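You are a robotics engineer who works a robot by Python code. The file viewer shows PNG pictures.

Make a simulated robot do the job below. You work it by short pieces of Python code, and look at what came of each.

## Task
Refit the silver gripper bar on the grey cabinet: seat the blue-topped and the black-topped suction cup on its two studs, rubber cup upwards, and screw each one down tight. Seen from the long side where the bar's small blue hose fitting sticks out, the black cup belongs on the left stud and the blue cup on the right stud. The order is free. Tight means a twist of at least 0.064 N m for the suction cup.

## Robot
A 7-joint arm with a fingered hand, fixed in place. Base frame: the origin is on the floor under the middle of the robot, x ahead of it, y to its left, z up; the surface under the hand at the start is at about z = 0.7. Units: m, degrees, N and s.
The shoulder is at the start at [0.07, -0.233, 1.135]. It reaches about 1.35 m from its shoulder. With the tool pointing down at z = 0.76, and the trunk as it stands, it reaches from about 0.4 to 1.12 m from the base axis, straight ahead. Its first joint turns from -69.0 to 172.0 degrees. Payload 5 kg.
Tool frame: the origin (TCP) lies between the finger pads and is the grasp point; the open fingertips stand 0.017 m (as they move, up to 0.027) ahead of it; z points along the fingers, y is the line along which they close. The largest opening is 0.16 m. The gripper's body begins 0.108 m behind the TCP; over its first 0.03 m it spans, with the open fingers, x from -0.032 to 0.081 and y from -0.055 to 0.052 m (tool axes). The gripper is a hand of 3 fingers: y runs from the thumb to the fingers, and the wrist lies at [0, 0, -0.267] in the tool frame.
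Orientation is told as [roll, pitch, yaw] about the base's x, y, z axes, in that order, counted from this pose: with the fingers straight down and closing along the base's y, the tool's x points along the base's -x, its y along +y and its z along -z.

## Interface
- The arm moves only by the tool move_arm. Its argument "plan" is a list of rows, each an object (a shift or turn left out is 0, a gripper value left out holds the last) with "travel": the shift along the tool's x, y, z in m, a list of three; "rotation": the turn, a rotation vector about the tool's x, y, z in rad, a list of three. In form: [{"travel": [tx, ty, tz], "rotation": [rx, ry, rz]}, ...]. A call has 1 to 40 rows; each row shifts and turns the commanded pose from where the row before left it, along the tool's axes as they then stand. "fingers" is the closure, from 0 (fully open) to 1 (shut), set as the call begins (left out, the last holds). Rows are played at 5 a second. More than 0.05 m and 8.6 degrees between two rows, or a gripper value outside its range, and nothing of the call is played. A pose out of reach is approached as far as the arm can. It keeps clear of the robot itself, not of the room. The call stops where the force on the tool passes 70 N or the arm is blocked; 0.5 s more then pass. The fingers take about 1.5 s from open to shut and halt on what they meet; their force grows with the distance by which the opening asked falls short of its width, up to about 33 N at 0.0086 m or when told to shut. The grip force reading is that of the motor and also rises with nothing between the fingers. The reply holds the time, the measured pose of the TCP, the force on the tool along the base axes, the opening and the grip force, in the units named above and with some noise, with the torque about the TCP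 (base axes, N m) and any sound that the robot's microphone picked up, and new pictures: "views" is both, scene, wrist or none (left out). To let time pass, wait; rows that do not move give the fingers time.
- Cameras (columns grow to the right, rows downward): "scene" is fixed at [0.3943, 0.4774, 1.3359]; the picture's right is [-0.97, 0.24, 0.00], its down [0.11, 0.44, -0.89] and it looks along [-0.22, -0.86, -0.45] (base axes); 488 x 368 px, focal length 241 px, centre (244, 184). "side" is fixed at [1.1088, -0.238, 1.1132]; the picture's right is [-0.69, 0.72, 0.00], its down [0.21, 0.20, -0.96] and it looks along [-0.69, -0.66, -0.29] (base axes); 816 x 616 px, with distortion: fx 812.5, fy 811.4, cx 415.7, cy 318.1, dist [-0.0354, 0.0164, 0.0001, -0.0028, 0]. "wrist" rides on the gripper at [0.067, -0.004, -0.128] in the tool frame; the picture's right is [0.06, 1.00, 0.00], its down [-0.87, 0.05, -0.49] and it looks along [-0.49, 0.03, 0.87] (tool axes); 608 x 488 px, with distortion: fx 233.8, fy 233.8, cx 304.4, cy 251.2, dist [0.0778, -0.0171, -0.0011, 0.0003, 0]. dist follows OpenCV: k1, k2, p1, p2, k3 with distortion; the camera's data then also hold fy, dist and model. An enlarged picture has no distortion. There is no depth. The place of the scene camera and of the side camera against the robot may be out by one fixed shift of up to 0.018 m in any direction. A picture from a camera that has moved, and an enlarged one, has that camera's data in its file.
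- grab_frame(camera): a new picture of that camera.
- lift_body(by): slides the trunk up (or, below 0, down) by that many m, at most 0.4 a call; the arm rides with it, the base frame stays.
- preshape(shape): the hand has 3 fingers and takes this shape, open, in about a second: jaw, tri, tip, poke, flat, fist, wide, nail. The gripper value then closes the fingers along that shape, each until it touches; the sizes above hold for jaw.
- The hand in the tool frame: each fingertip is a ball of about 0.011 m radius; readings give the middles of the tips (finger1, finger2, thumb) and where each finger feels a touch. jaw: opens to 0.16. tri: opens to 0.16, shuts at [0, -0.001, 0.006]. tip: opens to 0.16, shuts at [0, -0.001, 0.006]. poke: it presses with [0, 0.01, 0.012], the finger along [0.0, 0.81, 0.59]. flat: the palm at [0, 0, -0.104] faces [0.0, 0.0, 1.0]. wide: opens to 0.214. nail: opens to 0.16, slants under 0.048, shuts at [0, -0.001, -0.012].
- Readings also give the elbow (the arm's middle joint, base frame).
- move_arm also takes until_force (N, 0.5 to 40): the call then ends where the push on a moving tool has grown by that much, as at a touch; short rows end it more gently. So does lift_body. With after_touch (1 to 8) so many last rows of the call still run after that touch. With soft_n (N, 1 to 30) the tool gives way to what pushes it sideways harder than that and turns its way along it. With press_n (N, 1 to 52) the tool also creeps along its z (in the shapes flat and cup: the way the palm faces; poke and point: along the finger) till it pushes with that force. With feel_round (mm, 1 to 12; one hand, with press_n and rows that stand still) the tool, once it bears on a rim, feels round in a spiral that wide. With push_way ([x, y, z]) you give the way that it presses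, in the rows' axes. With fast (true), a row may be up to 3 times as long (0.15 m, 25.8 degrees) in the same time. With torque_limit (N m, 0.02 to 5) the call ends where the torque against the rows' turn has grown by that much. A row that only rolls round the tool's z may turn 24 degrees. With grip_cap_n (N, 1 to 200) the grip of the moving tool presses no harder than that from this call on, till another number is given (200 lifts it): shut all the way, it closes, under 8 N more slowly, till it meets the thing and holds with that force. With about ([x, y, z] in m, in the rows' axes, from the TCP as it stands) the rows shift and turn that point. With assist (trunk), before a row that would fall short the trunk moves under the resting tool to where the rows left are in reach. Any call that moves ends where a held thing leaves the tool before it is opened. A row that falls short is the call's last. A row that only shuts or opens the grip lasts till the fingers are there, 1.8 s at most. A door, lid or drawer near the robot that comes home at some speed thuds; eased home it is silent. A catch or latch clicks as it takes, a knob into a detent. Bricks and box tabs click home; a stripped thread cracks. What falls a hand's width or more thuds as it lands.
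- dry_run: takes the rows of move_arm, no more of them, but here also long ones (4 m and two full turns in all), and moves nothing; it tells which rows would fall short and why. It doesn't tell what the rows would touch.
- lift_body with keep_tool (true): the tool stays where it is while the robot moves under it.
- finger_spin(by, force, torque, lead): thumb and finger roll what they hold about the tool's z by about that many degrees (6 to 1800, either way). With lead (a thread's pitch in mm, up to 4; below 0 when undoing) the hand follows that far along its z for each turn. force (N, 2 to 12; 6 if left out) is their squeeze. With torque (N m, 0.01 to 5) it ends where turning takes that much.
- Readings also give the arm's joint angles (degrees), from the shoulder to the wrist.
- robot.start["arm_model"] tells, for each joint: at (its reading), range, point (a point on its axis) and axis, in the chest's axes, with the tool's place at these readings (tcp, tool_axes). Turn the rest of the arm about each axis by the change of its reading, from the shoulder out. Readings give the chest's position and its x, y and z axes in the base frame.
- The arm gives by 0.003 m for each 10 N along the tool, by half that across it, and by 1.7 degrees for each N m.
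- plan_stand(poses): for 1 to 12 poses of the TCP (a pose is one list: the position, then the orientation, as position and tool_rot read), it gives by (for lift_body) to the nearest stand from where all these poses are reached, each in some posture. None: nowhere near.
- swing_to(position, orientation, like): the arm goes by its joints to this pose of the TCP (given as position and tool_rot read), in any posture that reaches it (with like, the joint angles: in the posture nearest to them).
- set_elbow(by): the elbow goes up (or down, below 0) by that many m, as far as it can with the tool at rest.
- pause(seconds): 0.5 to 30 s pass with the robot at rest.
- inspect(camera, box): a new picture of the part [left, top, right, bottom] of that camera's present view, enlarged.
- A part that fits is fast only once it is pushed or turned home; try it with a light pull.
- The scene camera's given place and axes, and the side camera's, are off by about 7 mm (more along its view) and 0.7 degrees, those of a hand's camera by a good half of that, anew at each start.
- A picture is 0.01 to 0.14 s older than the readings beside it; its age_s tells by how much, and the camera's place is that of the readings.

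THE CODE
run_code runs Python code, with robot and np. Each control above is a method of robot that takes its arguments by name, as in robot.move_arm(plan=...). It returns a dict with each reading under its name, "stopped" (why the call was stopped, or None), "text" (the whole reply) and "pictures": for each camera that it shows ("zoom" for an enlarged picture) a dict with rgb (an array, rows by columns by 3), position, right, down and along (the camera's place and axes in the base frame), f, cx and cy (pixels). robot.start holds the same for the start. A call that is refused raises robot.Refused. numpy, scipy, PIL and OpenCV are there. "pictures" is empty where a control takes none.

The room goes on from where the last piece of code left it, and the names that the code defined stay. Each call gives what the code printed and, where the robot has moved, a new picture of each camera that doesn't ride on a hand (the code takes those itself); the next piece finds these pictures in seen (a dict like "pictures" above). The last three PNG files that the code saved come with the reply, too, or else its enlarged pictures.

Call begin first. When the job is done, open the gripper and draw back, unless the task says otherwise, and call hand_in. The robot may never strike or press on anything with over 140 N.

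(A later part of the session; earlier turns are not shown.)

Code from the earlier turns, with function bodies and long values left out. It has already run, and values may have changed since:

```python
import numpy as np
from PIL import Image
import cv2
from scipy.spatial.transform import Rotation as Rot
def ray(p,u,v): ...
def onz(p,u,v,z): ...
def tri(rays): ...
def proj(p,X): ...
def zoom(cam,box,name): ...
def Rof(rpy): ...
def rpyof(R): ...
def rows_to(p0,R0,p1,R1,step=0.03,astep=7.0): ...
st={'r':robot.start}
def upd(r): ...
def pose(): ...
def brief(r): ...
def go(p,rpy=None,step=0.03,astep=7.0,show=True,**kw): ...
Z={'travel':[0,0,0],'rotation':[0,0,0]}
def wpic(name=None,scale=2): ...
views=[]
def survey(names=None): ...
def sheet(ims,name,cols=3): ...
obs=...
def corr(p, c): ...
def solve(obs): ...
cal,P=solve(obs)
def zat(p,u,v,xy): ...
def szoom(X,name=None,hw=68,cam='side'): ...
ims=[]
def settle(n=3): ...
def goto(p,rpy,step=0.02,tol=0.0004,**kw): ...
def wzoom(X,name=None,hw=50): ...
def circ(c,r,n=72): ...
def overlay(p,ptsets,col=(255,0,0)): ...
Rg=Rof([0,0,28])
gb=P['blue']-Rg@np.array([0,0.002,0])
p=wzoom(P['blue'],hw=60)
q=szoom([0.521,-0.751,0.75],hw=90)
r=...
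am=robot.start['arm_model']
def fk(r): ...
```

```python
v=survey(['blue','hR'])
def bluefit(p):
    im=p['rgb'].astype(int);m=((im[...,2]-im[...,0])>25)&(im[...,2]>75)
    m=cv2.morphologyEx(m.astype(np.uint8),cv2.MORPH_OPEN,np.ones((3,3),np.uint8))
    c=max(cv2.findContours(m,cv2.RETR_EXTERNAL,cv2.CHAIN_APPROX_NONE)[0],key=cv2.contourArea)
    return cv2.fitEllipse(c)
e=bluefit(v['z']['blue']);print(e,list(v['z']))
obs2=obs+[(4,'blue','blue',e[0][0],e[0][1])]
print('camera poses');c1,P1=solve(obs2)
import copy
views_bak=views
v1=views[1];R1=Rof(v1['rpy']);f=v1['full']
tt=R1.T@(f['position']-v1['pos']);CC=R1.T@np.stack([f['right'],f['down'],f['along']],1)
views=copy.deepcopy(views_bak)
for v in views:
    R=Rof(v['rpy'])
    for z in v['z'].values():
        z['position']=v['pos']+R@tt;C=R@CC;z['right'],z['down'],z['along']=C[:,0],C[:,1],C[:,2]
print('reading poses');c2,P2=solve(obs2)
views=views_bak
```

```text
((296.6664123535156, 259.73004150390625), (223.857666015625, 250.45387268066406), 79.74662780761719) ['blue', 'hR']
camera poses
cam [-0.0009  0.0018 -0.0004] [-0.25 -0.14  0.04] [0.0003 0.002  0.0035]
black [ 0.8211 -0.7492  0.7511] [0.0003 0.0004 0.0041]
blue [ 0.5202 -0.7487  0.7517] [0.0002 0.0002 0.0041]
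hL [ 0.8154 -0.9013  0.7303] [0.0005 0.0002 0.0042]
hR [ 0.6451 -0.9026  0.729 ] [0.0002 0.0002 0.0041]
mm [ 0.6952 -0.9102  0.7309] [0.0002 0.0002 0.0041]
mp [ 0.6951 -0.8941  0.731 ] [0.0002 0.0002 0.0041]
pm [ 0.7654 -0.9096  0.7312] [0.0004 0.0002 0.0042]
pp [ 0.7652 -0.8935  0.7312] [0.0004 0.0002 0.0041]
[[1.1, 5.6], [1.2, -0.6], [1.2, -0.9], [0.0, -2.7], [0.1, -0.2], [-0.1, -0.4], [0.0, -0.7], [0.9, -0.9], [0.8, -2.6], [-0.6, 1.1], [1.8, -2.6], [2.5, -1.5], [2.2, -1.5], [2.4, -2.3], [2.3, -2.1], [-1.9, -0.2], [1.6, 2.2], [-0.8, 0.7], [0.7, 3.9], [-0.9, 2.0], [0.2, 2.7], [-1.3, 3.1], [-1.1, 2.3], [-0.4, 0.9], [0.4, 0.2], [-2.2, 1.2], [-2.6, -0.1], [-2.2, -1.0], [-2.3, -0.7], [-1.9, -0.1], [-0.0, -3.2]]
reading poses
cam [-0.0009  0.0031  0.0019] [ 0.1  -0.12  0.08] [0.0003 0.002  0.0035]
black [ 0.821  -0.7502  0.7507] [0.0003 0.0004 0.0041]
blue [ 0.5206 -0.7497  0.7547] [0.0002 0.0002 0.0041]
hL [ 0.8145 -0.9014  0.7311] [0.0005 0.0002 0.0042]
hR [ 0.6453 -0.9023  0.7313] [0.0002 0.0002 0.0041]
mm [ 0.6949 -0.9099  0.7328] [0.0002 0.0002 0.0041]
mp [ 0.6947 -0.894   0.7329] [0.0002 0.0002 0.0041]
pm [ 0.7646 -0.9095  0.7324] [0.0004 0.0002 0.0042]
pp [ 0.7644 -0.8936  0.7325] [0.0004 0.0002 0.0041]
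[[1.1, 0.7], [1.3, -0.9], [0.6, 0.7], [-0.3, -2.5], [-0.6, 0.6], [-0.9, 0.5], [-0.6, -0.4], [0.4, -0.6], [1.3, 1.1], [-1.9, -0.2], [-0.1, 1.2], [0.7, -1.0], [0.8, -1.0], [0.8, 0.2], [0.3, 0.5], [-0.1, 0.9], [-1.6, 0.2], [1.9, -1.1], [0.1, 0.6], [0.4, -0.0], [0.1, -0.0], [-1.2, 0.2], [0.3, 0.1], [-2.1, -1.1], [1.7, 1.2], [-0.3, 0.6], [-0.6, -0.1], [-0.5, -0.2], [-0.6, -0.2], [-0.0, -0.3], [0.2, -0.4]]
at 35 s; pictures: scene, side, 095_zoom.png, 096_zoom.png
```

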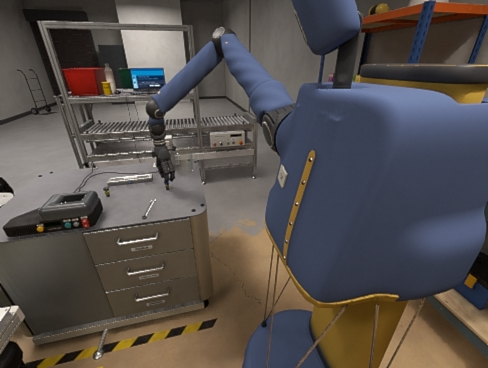

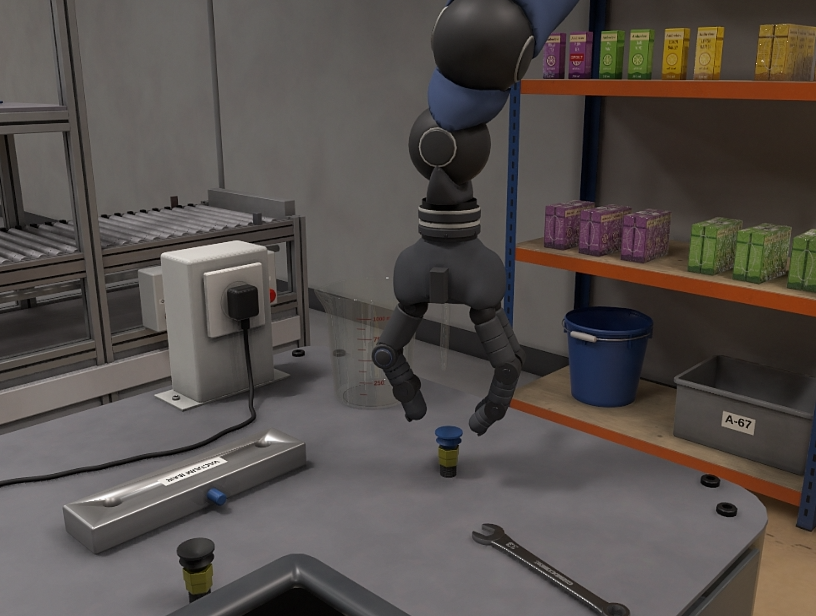

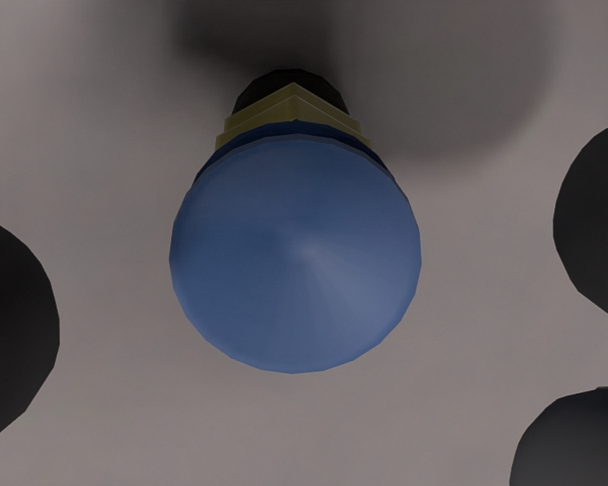

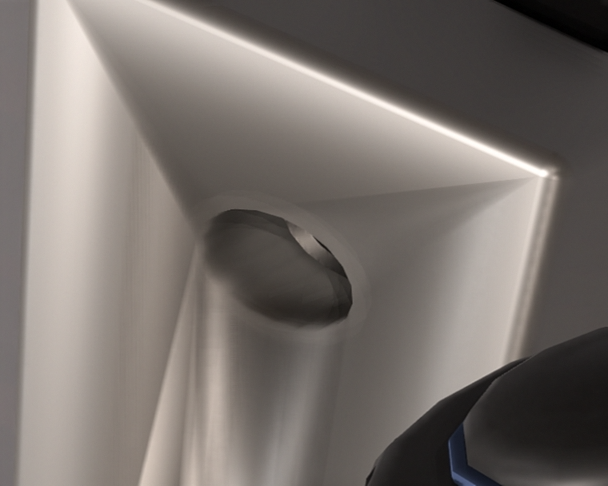

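```python
cal=c2;P=P2
def fix(p):
    pos,R=pose();q=dict(p);q['position']=pos+R@tt;C=R@CC;q['right'],q['down'],q['along']=C[:,0],C[:,1],C[:,2]
    return corr(q,cal)
def wzoom(X,name=None,hw=50):
    f=fix(wpic());u,v=proj(f,X);hh=hw*0.8
    p=robot.inspect(camera='wrist',box=[int(u-hw),int(v-hh),int(u+hw),int(v+hh)])['pictures']['zoom']
    if name: Image.fromarray(p['rgb']).save(name)
    return fix(p)
def goto(p,rpy,step=0.02,**kw):
    go(p,rpy,step=step,show=False,**kw);r=upd(robot.pause(seconds=0.5));brief(r);return r
def tips():
    pos,R=pose();return [pos+R@np.array(t) for t in st['r']['fingertips']]
gb=P['blue']-Rg@np.array([0,0.002,0]);print(gb)
r=goto(np.array([gb[0],gb[1],0.742]),[0,0,28],step=0.008)
p=wzoom(P['blue']-[0,0,0.02],hw=100)
q=szoom([0.521,-0.751,0.735],hw=68)
sheet([overlay(p,[circ(P['blue'],0.0145,36),tips()]),overlay(q,[tips(),circ(P['blue'],0.0145,36)])],'s0.png',2)
print(r['fingertips'])
```

```text
[ 0.52151929 -0.75144722  0.754686  ]
{'time_s': 36.6, 'position': [0.52, -0.7524, 0.7428], 'tool_rot': [-0.4, 0.0, 28.2], 'wrist_force': [0.2, -0.7, 0.5], 'moment': [0.01, 0.02, -0.04], 'gripper_width': 0.0483, 'grasp_force': 0.1, 'stopped': None}
[[0.0147, 0.0339, 0.0059], [-0.0161, 0.0352, 0.0063], [0.0001, -0.0352, 0.0045]]
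at 37 s; pictures: scene, side, s0.png
```

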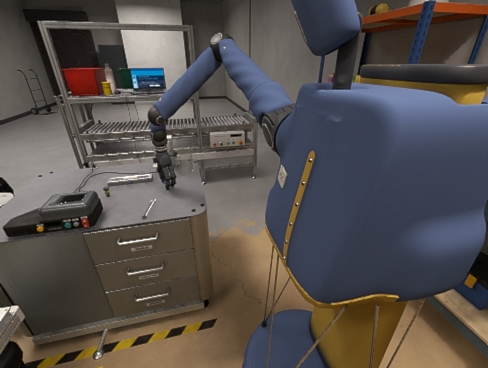

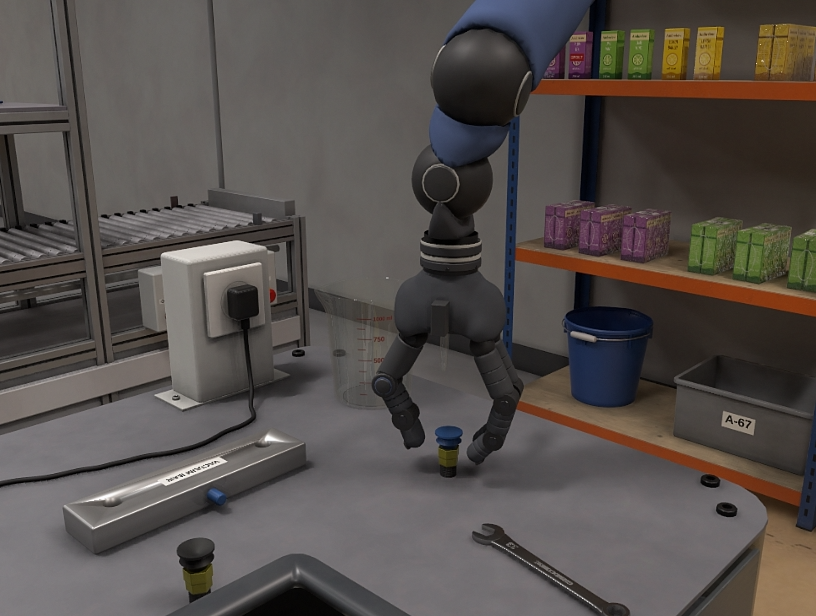

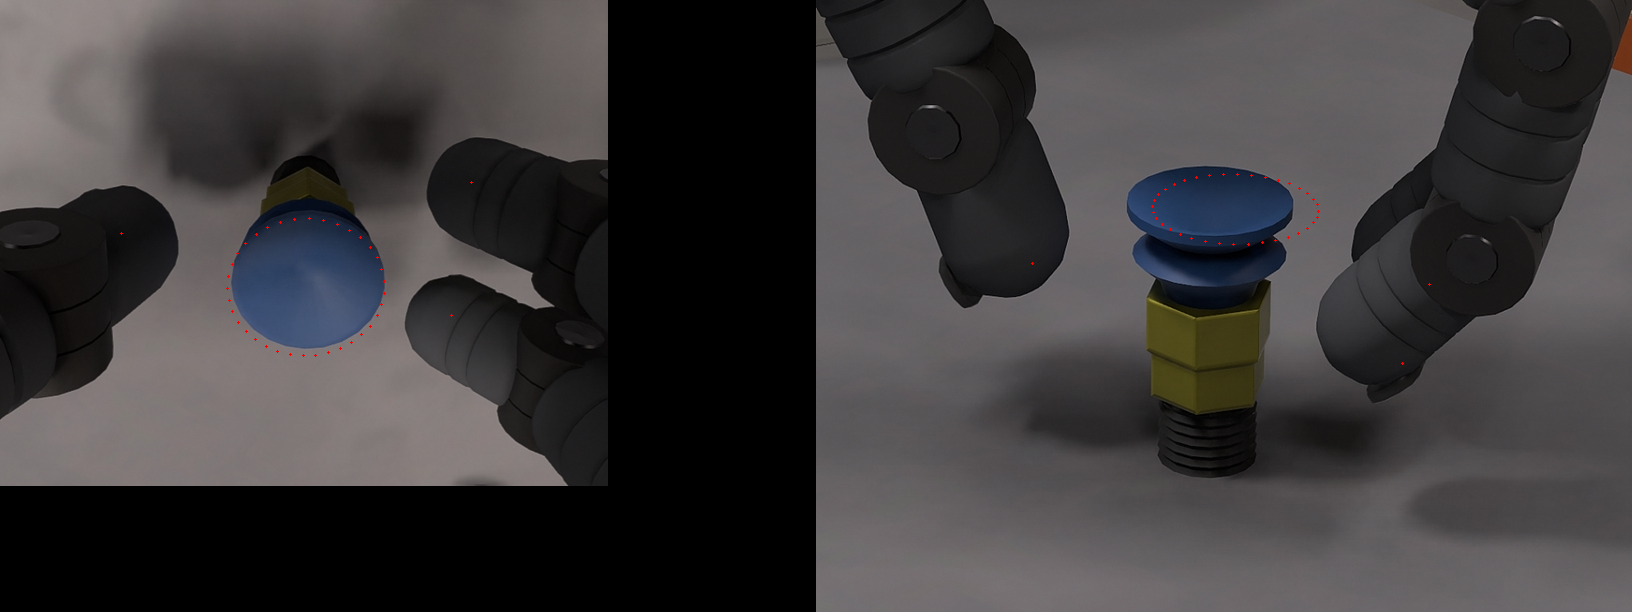

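```python
print(onz(p,308,279,0.752),onz(p,308,279,0.7505))
r=goto(np.array([0.5208,-0.7517,0.7340]),[0,0,28],step=0.004)
r=upd(robot.move_arm(plan=[Z]*4,fingers=0.84));brief(r)
p=wzoom(P['blue']-[0,0,0.02],hw=70)
q=szoom([0.521,-0.751,0.735],hw=68)
sheet([overlay(p,[tips()]),q['rgb']],'s0.png',2)
print(r['fingertips'])
```

```text
[ 0.5195188  -0.74976142  0.752     ] [ 0.52019399 -0.74931066  0.7505    ]
{'time_s': 37.9, 'position': [0.5206, -0.7508, 0.7341], 'tool_rot': [0.0, -0.4, 27.9], 'wrist_force': [0.2, -0.7, -1.0], 'moment': [-0.02, 0.01, 0.01], 'gripper_width': 0.0483, 'grasp_force': 0.0, 'stopped': None}
{'time_s': 39.5, 'position': [0.5205, -0.7508, 0.7341], 'tool_rot': [0.0, -0.4, 27.9], 'wrist_force': [-0.1, 0.2, 0.0], 'moment': [0.02, 0.03, -0.02], 'gripper_width': 0.0269, 'grasp_force': 0.0, 'stopped': None}
[[0.0156, 0.0233, 0.0063], [-0.0156, 0.0248, 0.0064], [0.0, -0.0249, 0.0053]]
at 40 s; pictures: scene, side, s0.png
```

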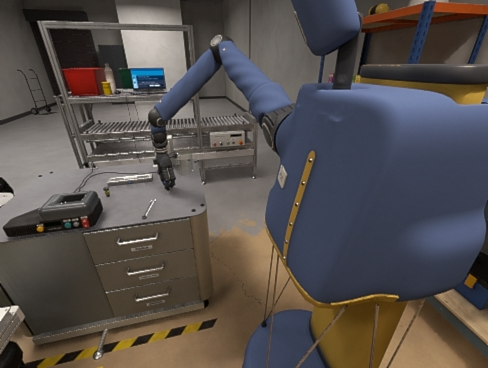

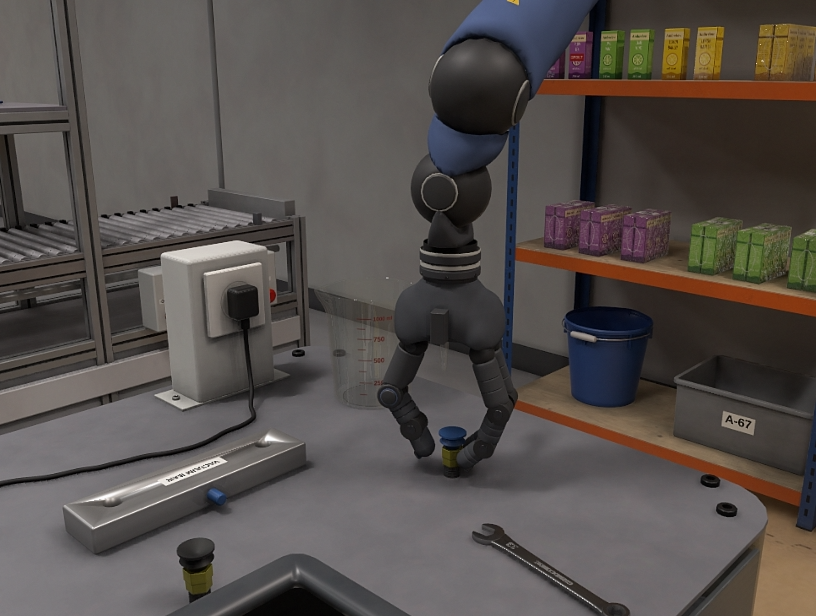

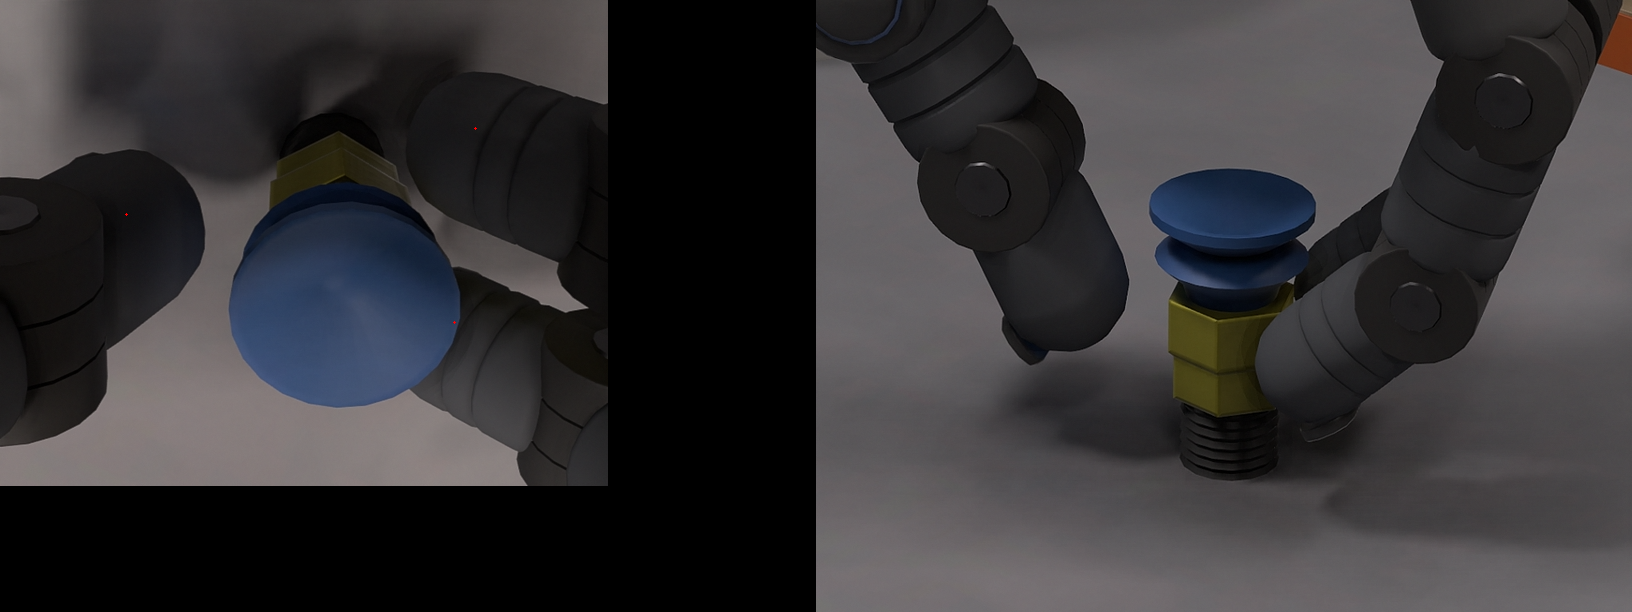

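```python
print(r['text'])
r=upd(robot.move_arm(plan=[Z]*8,fingers=1.0,grip_cap_n=5));print(r['text'])
def look(X=None,name='s0.png',whw=70,shw=68):
    pos,R=pose()
    if X is None: X=pos
    p=wzoom(X,hw=whw);q=szoom(np.array(X)+[0.002,-0.003,0.003],hw=shw)
    sheet([p['rgb'],q['rgb']],name,2);return p,q
p,q=look()
```

```text
time_s: 39.5
position: [0.5205, -0.7508, 0.7341]
tool_rot: [0.0, -0.4, 27.9]
wrist_force: [-0.1, 0.2, 0.0]
mean force: [0.01, -0.02, -0.07]
moment: [0.02, 0.03, -0.02]
gripper_width: 0.0269
grasp_force: 0.0
shape: tip
fingertips: [[0.0156, 0.0233, 0.0063], [-0.0156, 0.0248, 0.0064], [0.0, -0.0249, 0.0053]]
joint angles: [-17.5, 119.6, -20.2, 107.2, -44.3, 16.0, -4.5]
elbow: [0.1839, -0.7271, 1.3758]
joints allow a turn about the tool's z of: [180.0, -180.0]
trunk travel left (down, up): [-0.525, 0.415]
chest position: [0.0025, -0.0069, 1.1339]
chest axes: [[1.0, 0.0, -0.0025], [0.0, 1.0, 0.0063], [0.0025, -0.0063, 1.0]]
time_s: 41.7
position: [0.5206, -0.7503, 0.7337]
tool_rot: [-0.1, -0.2, 27.8]
wrist_force: [-0.7, -0.1, 0.1]
mean force: [-0.15, 0.16, 0.34]
moment: [0.01, 0.02, 0.02]
gripper_width: 0.0103
grasp_force: 4.7
shape: tip
fingertips: [[0.0152, 0.0161, 0.0066], [-0.0155, 0.0154, 0.0059], [0.0, -0.0174, 0.0051]]
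touch: [[0.0108, 0.0104, 0.0053], [-0.0096, 0.01, 0.0057], [-0.0005, -0.0087, 0.0023]]
joint angles: [-17.6, 119.5, -20.1, 107.2, -44.4, 16.0, -4.4]
elbow: [0.1855, -0.7284, 1.3747]
joints allow a turn about the tool's z of: [180.0, -180.0]
trunk travel left (down, up): [-0.525, 0.415]
chest position: [0.0025, -0.0068, 1.1339]
chest axes: [[1.0, 0.0, -0.0025], [0.0, 1.0, 0.0062], [0.0025, -0.0062, 1.0]]
at 42 s; pictures: scene, side, s0.png
```

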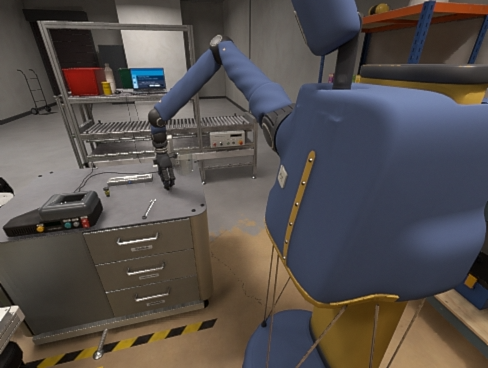

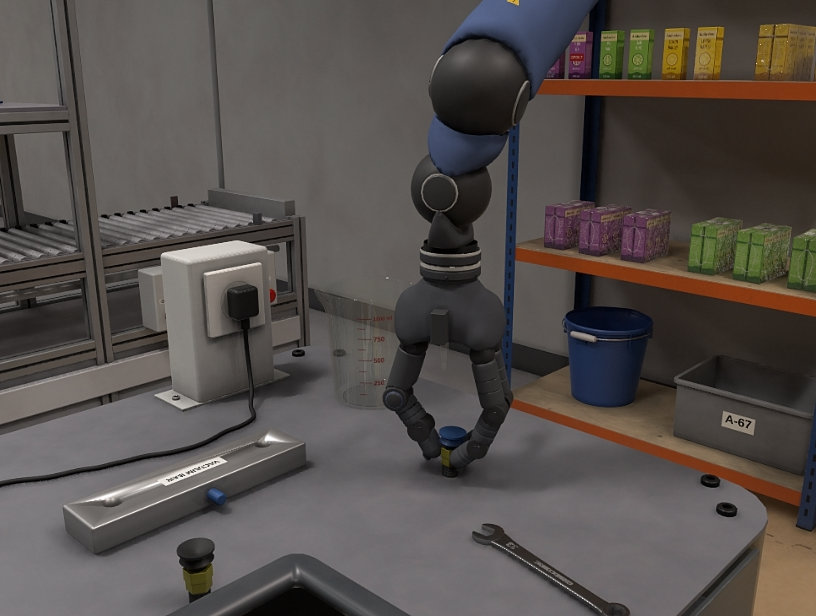

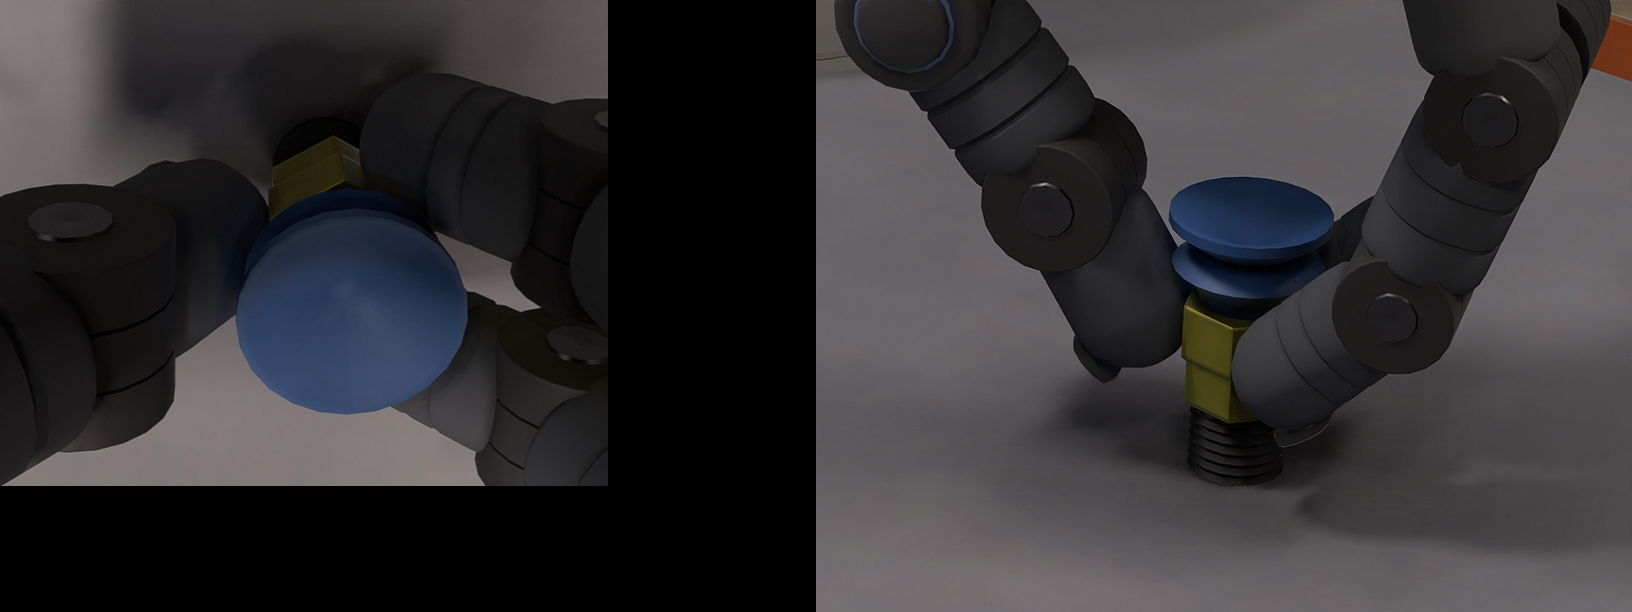

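```python
qa=q
r=upd(robot.move_arm(plan=[Z]*4,fingers=0.90));brief(r);print(r['fingertips'],r.get('touch'))
p,q=look(name='s0.png')
r=upd(robot.move_arm(plan=[Z]*8,fingers=1.0,grip_cap_n=3));brief(r);print(r['fingertips'],r.get('touch'))
p,q=look(name='s1.png')
```

```text
{'time_s': 43.1, 'position': [0.5207, -0.7505, 0.7338], 'tool_rot': [0.1, -0.4, 27.9], 'wrist_force': [0.3, 0.1, 0.1], 'moment': [-0.01, -0.03, 0.03], 'gripper_width': 0.0145, 'grasp_force': 0.0, 'stopped': None}
[[0.0155, 0.0176, 0.0063], [-0.0154, 0.0187, 0.0068], [0.0, -0.0193, 0.0053]] None
{'time_s': 45.1, 'position': [0.5207, -0.7505, 0.7338], 'tool_rot': [0.1, -0.4, 27.9], 'wrist_force': [0.6, -0.3, -0.7], 'moment': [0.01, 0.0, 0.0], 'gripper_width': 0.0114, 'grasp_force': 3.1, 'stopped': None}
[[0.0147, 0.0163, 0.007], [-0.0154, 0.016, 0.0058], [0.0001, -0.0172, 0.005]] [[0.0108, 0.0099, 0.0046], [-0.0089, 0.0098, 0.0062], [0.0008, -0.0082, 0.0029]]
at 45 s; pictures: scene, side, s0.png, s1.png
```

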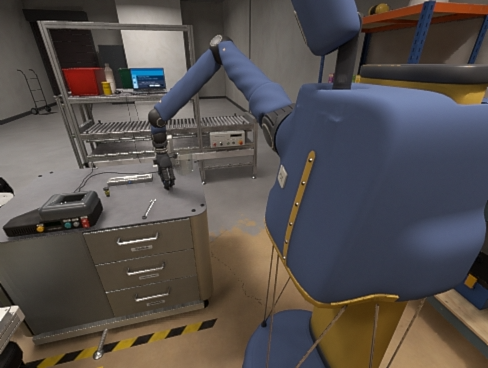

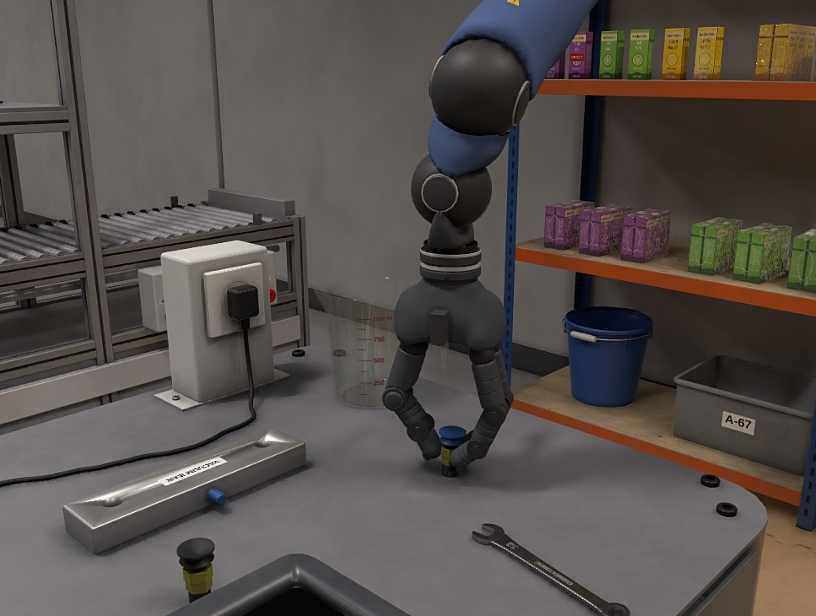

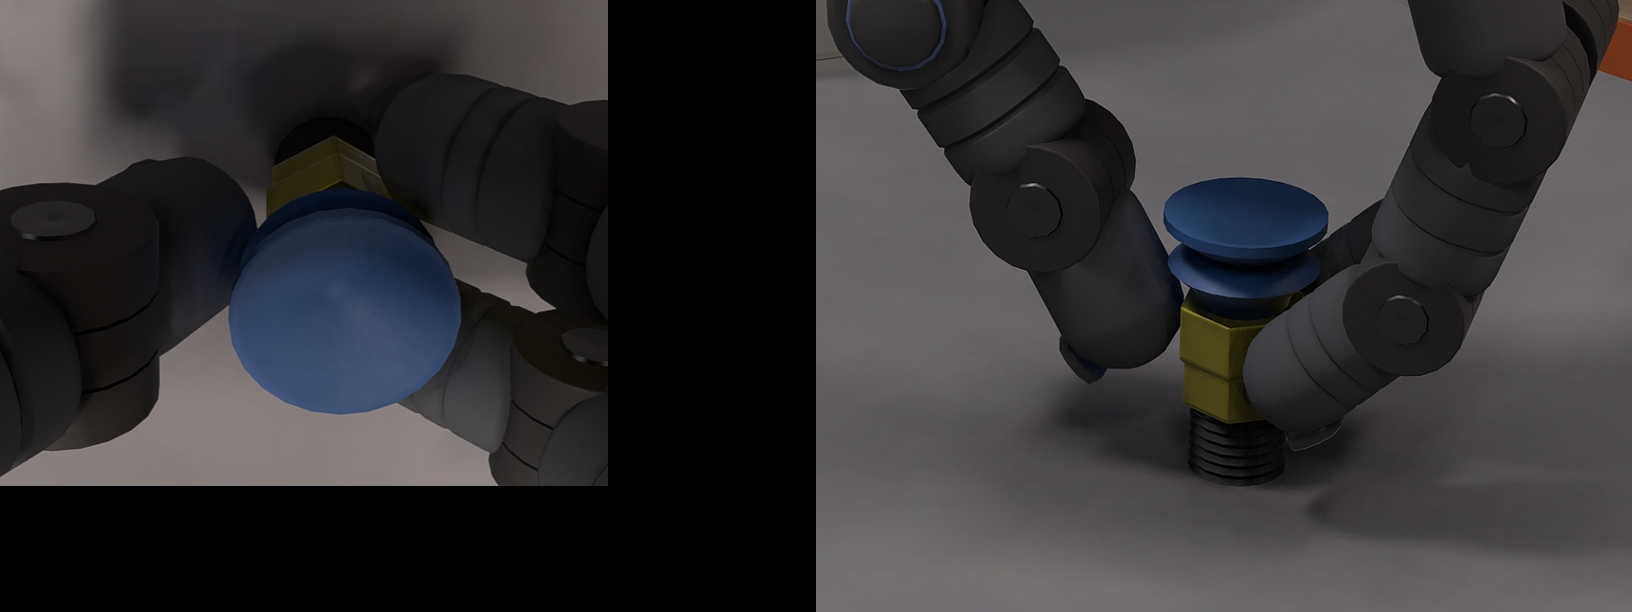

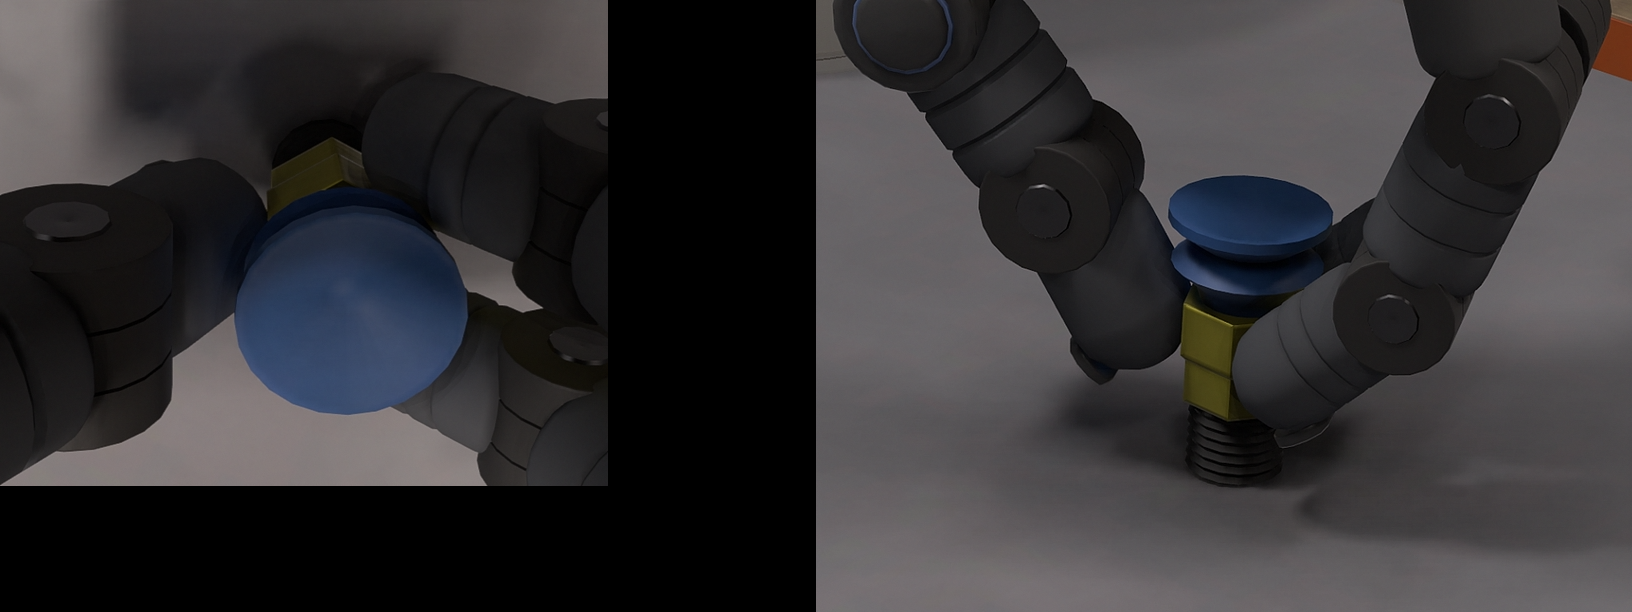

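```python
r=upd(robot.move_arm(plan=[Z]*4,fingers=0.85));brief(r)
def rel(d,n=1,**kw):
    pos,R=pose();t=R.T@np.array(d,float)/n
    return upd(robot.move_arm(plan=[{'travel':t.tolist(),'rotation':[0,0,0]}]*n+[Z]*2,**kw))
r=rel([0,0,-0.0035],2);brief(r)
p,q=look(name='s0.png')
r=upd(robot.move_arm(plan=[Z]*8,fingers=1.0,grip_cap_n=3));brief(r);print(r['fingertips'],r.get('touch'))
p,q=look(name='s1.png')
```

```text
{'time_s': 46.9, 'position': [0.5207, -0.7505, 0.7338], 'tool_rot': [0.1, -0.4, 27.9], 'wrist_force': [0.7, 0.1, -0.1], 'moment': [0.0, -0.01, 0.0], 'gripper_width': 0.0227, 'grasp_force': 0.1, 'stopped': None}
{'time_s': 47.8, 'position': [0.5212, -0.7503, 0.7296], 'tool_rot': [0.0, -0.3, 27.8], 'wrist_force': [1.0, -0.1, -0.9], 'moment': [-0.03, -0.02, -0.02], 'gripper_width': 0.0227, 'grasp_force': 0.1, 'stopped': None}
{'time_s': 50.2, 'position': [0.5212, -0.7502, 0.7296], 'tool_rot': [-0.1, -0.5, 27.7], 'wrist_force': [-0.6, -0.2, -0.1], 'moment': [0.01, 0.05, 0.01], 'gripper_width': 0.0111, 'grasp_force': 2.6, 'stopped': None}
[[0.0155, 0.0152, 0.0069], [-0.0156, 0.0145, 0.0061], [0.0005, -0.018, 0.005]] [[0.0107, 0.0086, 0.0067], [-0.0081, 0.0101, 0.006], [-0.0006, -0.0072, 0.0048]]
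at 50 s; pictures: scene, side, s0.png, s1.png
```

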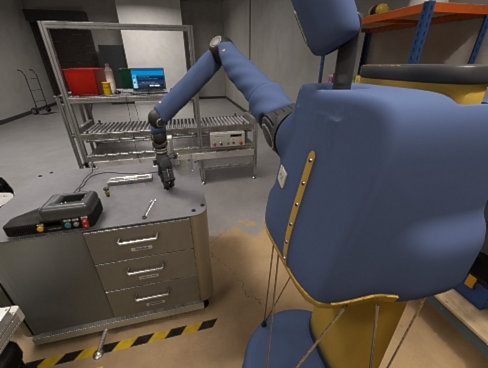

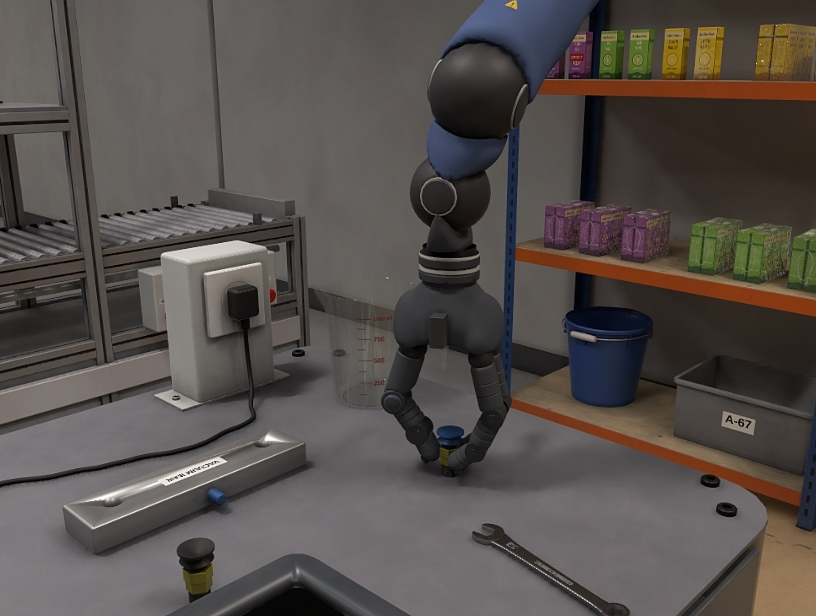

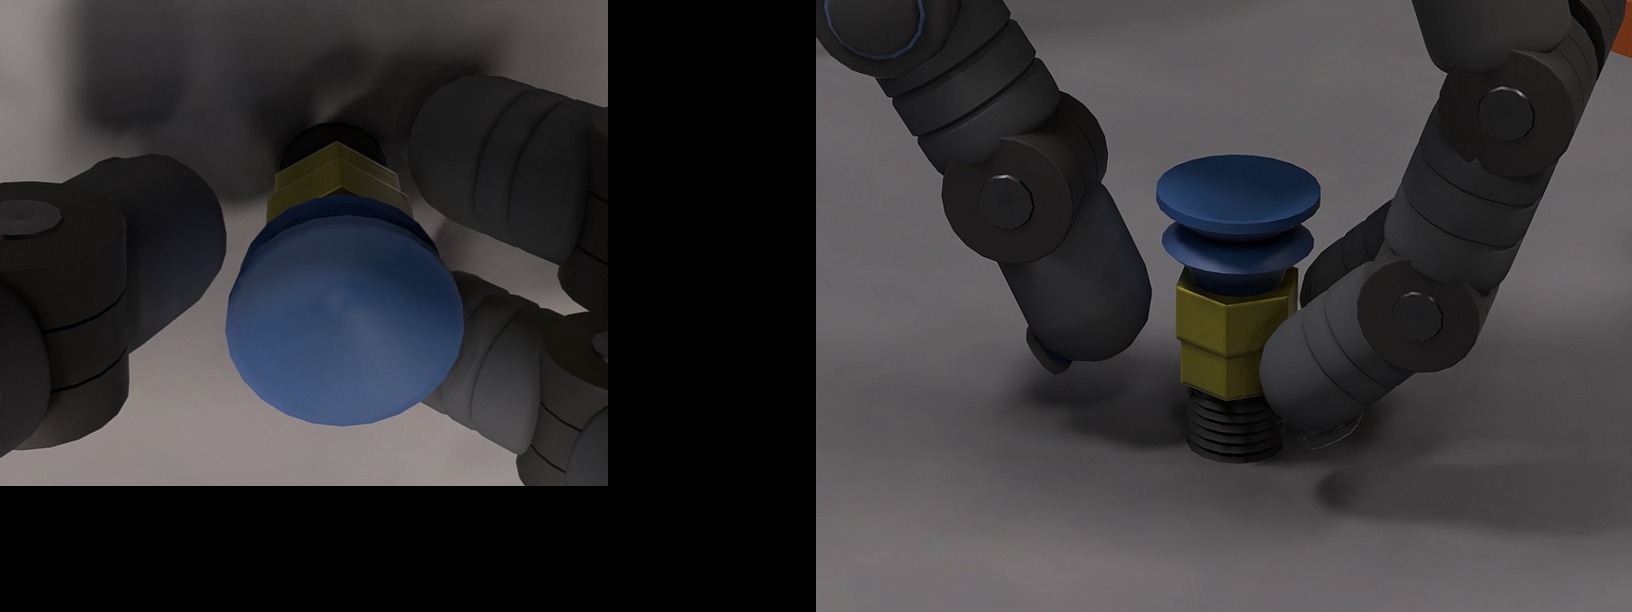

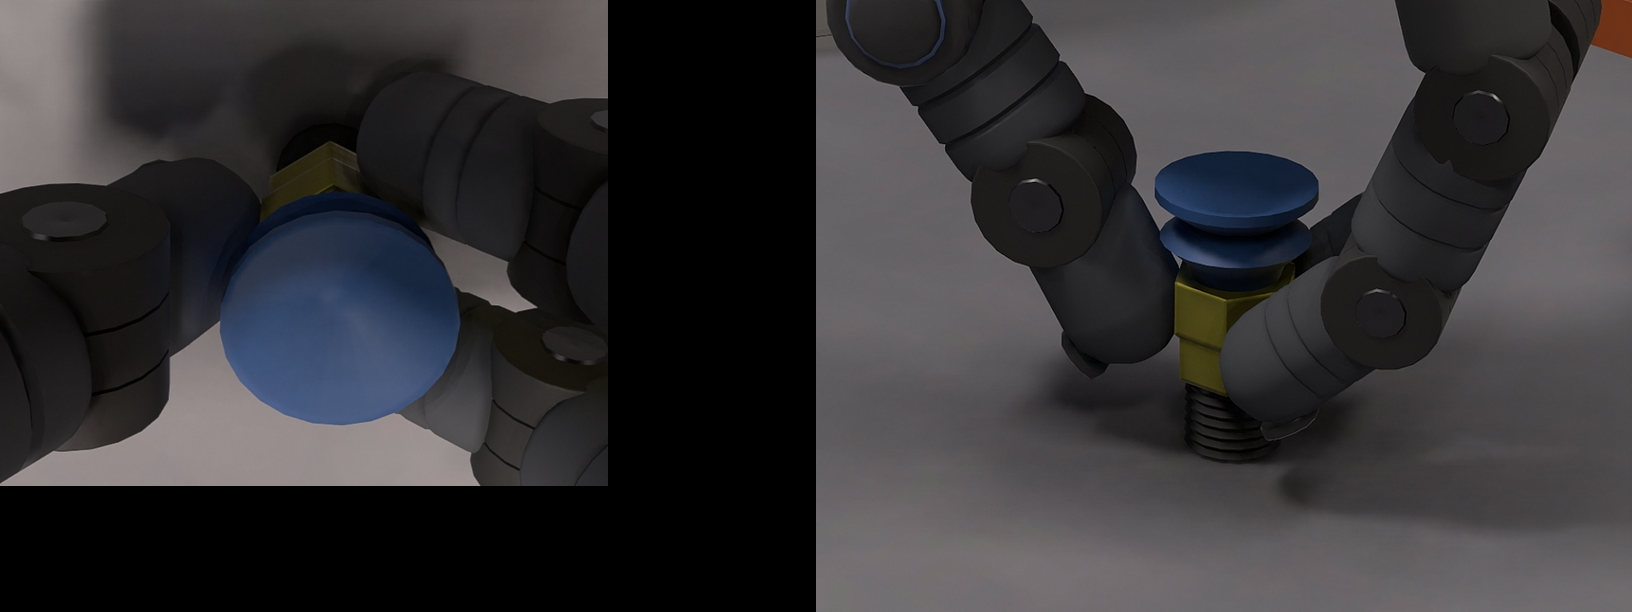

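```python
r=upd(robot.move_arm(plan=[Z]*4,fingers=1.0,grip_cap_n=12));brief(r);print(r['fingertips'],r.get('touch'))
pG,qG=look(name='s0.png');poseG=pose()
r=rel([0,0,0.024],4);r=rel([0,0,0.036],3);print(r['text'])
p,q=look(name='s1.png')
```

```text
{'time_s': 51.4, 'position': [0.5213, -0.7502, 0.7296], 'tool_rot': [-0.1, -0.5, 27.7], 'wrist_force': [0.2, 0.1, 0.1], 'moment': [0.01, -0.03, 0.0], 'gripper_width': 0.0096, 'grasp_force': 7.8, 'stopped': None}
[[0.0149, 0.0163, 0.0061], [-0.0143, 0.012, 0.0052], [-0.0004, -0.0151, 0.0048]] [[0.0105, 0.0094, 0.0062], [-0.0068, 0.0102, 0.0051], [-0.0004, -0.0066, 0.0028]]
time_s: 53.9
position: [0.521, -0.7494, 0.7894]
tool_rot: [0.3, 0.0, 27.8]
wrist_force: [0.5, 0.2, -0.9]
mean force: [-0.01, 0.04, -0.24]
moment: [0.0, 0.06, 0.03]
gripper_width: 0.0097
grasp_force: 8.3
shape: tip
fingertips: [[0.0149, 0.0163, 0.0061], [-0.0143, 0.012, 0.0052], [-0.0004, -0.0151, 0.0048]]
touch: [[0.0094, 0.0102, 0.0064], [-0.0067, 0.0103, 0.0056], [-0.0015, -0.0058, 0.0041]]
joint angles: [-13.3, 123.0, -21.4, 107.9, -46.1, 20.2, -4.2]
elbow: [0.1707, -0.7123, 1.4147]
joints allow a turn about the tool's z of: [180.0, -180.0]
trunk travel left (down, up): [-0.525, 0.415]
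chest position: [0.002, -0.0076, 1.1352]
chest axes: [[1.0, -0.0001, -0.0026], [0.0001, 1.0, 0.0064], [0.0026, -0.0064, 1.0]]
at 54 s; pictures: scene, side, s0.png, s1.png
```

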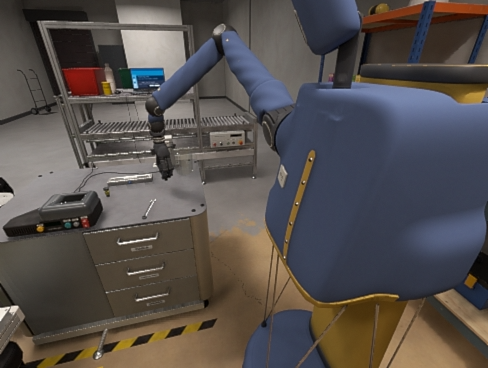

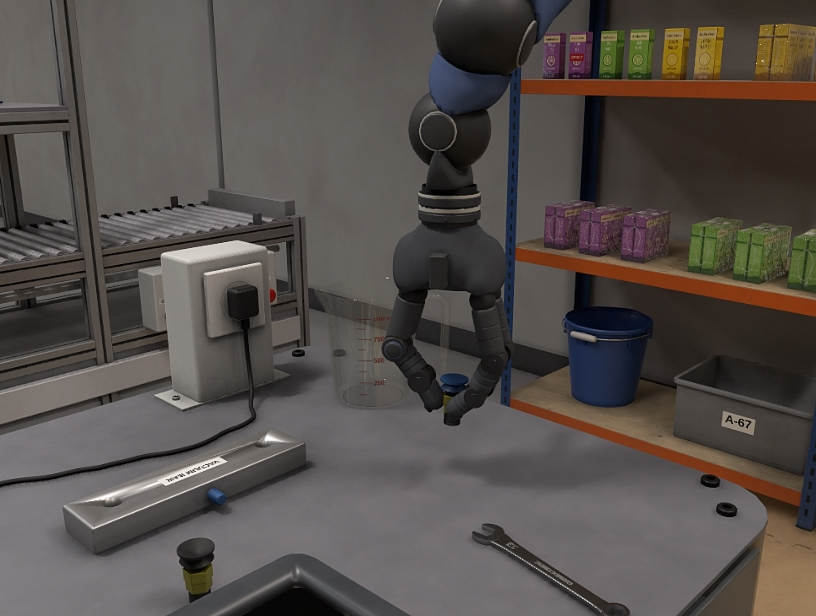

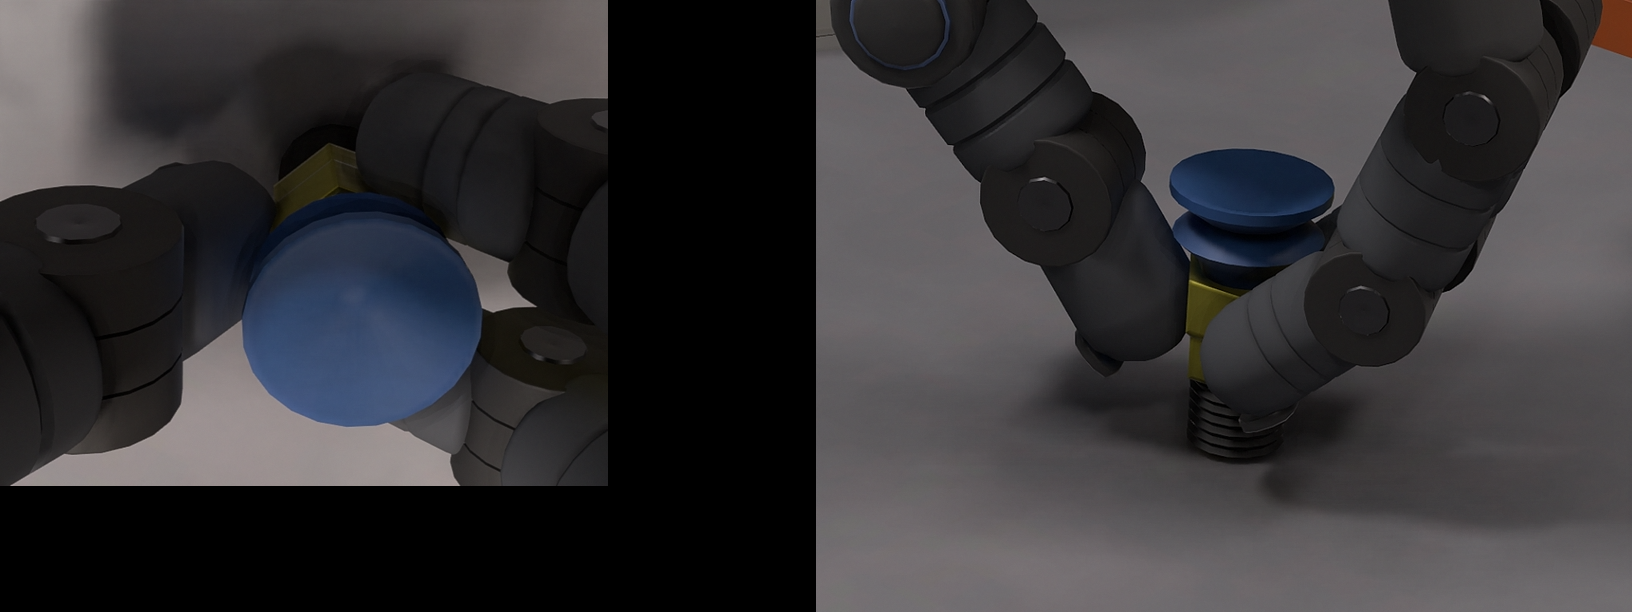

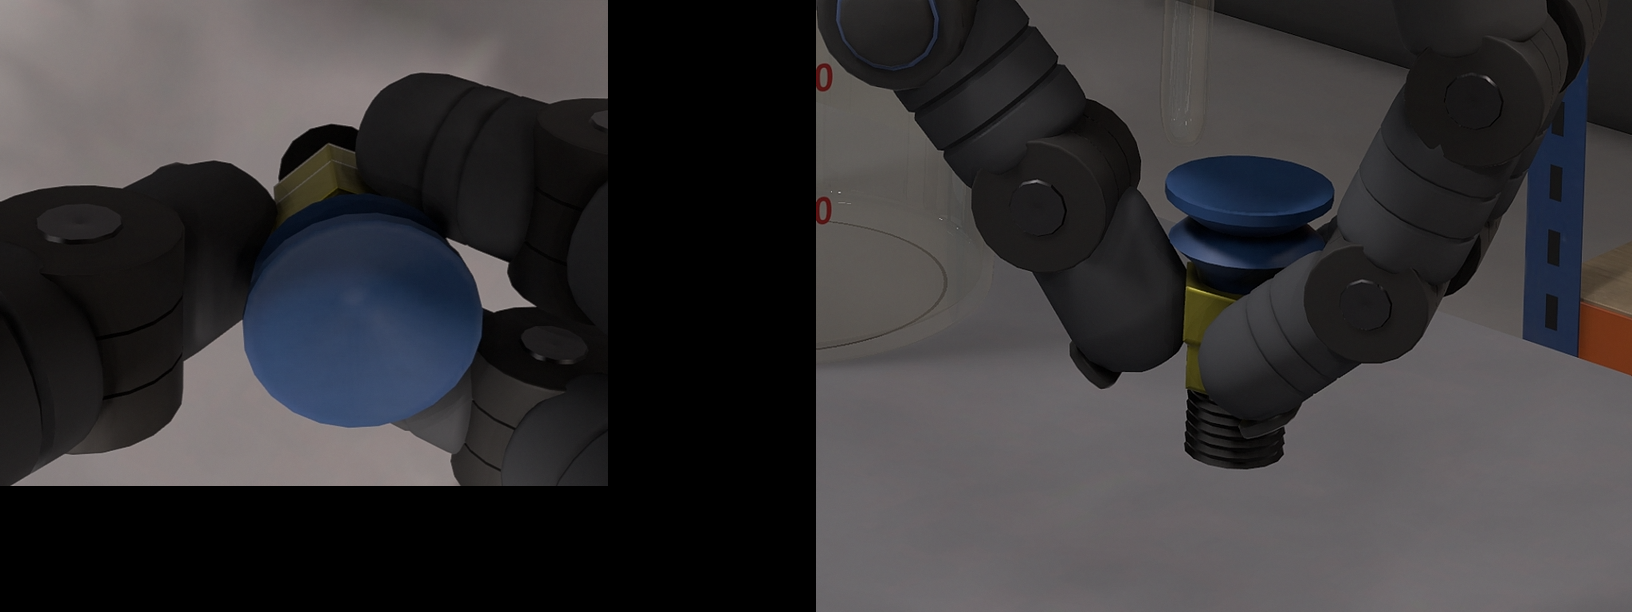

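```python
def silh(p,c,ax,r):
    ax=np.array(ax,float);ax/=np.linalg.norm(ax);a=np.cross(ax,[1,0,0]);a/=np.linalg.norm(a);b=np.cross(ax,a)
    t=np.linspace(0,2*np.pi,180,endpoint=False)
    return np.array(c)+r*(np.outer(np.cos(t),a)+np.outer(np.sin(t),b))
def projn(p,X):
    X=np.array(X)-p['position'];z=X@p['along']
    return np.stack([p['cx']+p['f']*(X@p['right'])/z,p['cy']+p['f']*(X@p['down'])/z],1)
def dcirc(p,c,ax,r,pts):
    uv=projn(p,silh(p,c,ax,r));e=cv2.fitEllipse(uv.astype(np.float32));
    # signed radial distance via conic fit in double precision
    m=uv.mean(0);u=uv-m;A=np.stack([u[:,0]**2,u[:,0]*u[:,1],u[:,1]**2,u[:,0],u[:,1]],1);k=np.linalg.lstsq(A,np.ones(len(u)),rcond=None)[0]
    w=np.array(pts,float)-m;F=k[0]*w[:,0]**2+k[1]*w[:,0]*w[:,1]+k[2]*w[:,1]**2+k[3]*w[:,0]+k[4]*w[:,1]-1
    G=np.hypot(2*k[0]*w[:,0]+k[1]*w[:,1]+k[3],k[1]*w[:,0]+2*k[2]*w[:,1]+k[4]);return F/G
big=cv2.resize(p['rgb'],None,fx=2,fy=2,interpolation=cv2.INTER_CUBIC)
big=(255*(big/255.)**0.6).astype(np.uint8)
Image.fromarray(big).save('z0.png')
pH,qH,poseH=p,q,pose()
```

```text
at 54 s; pictures: z0.png
```

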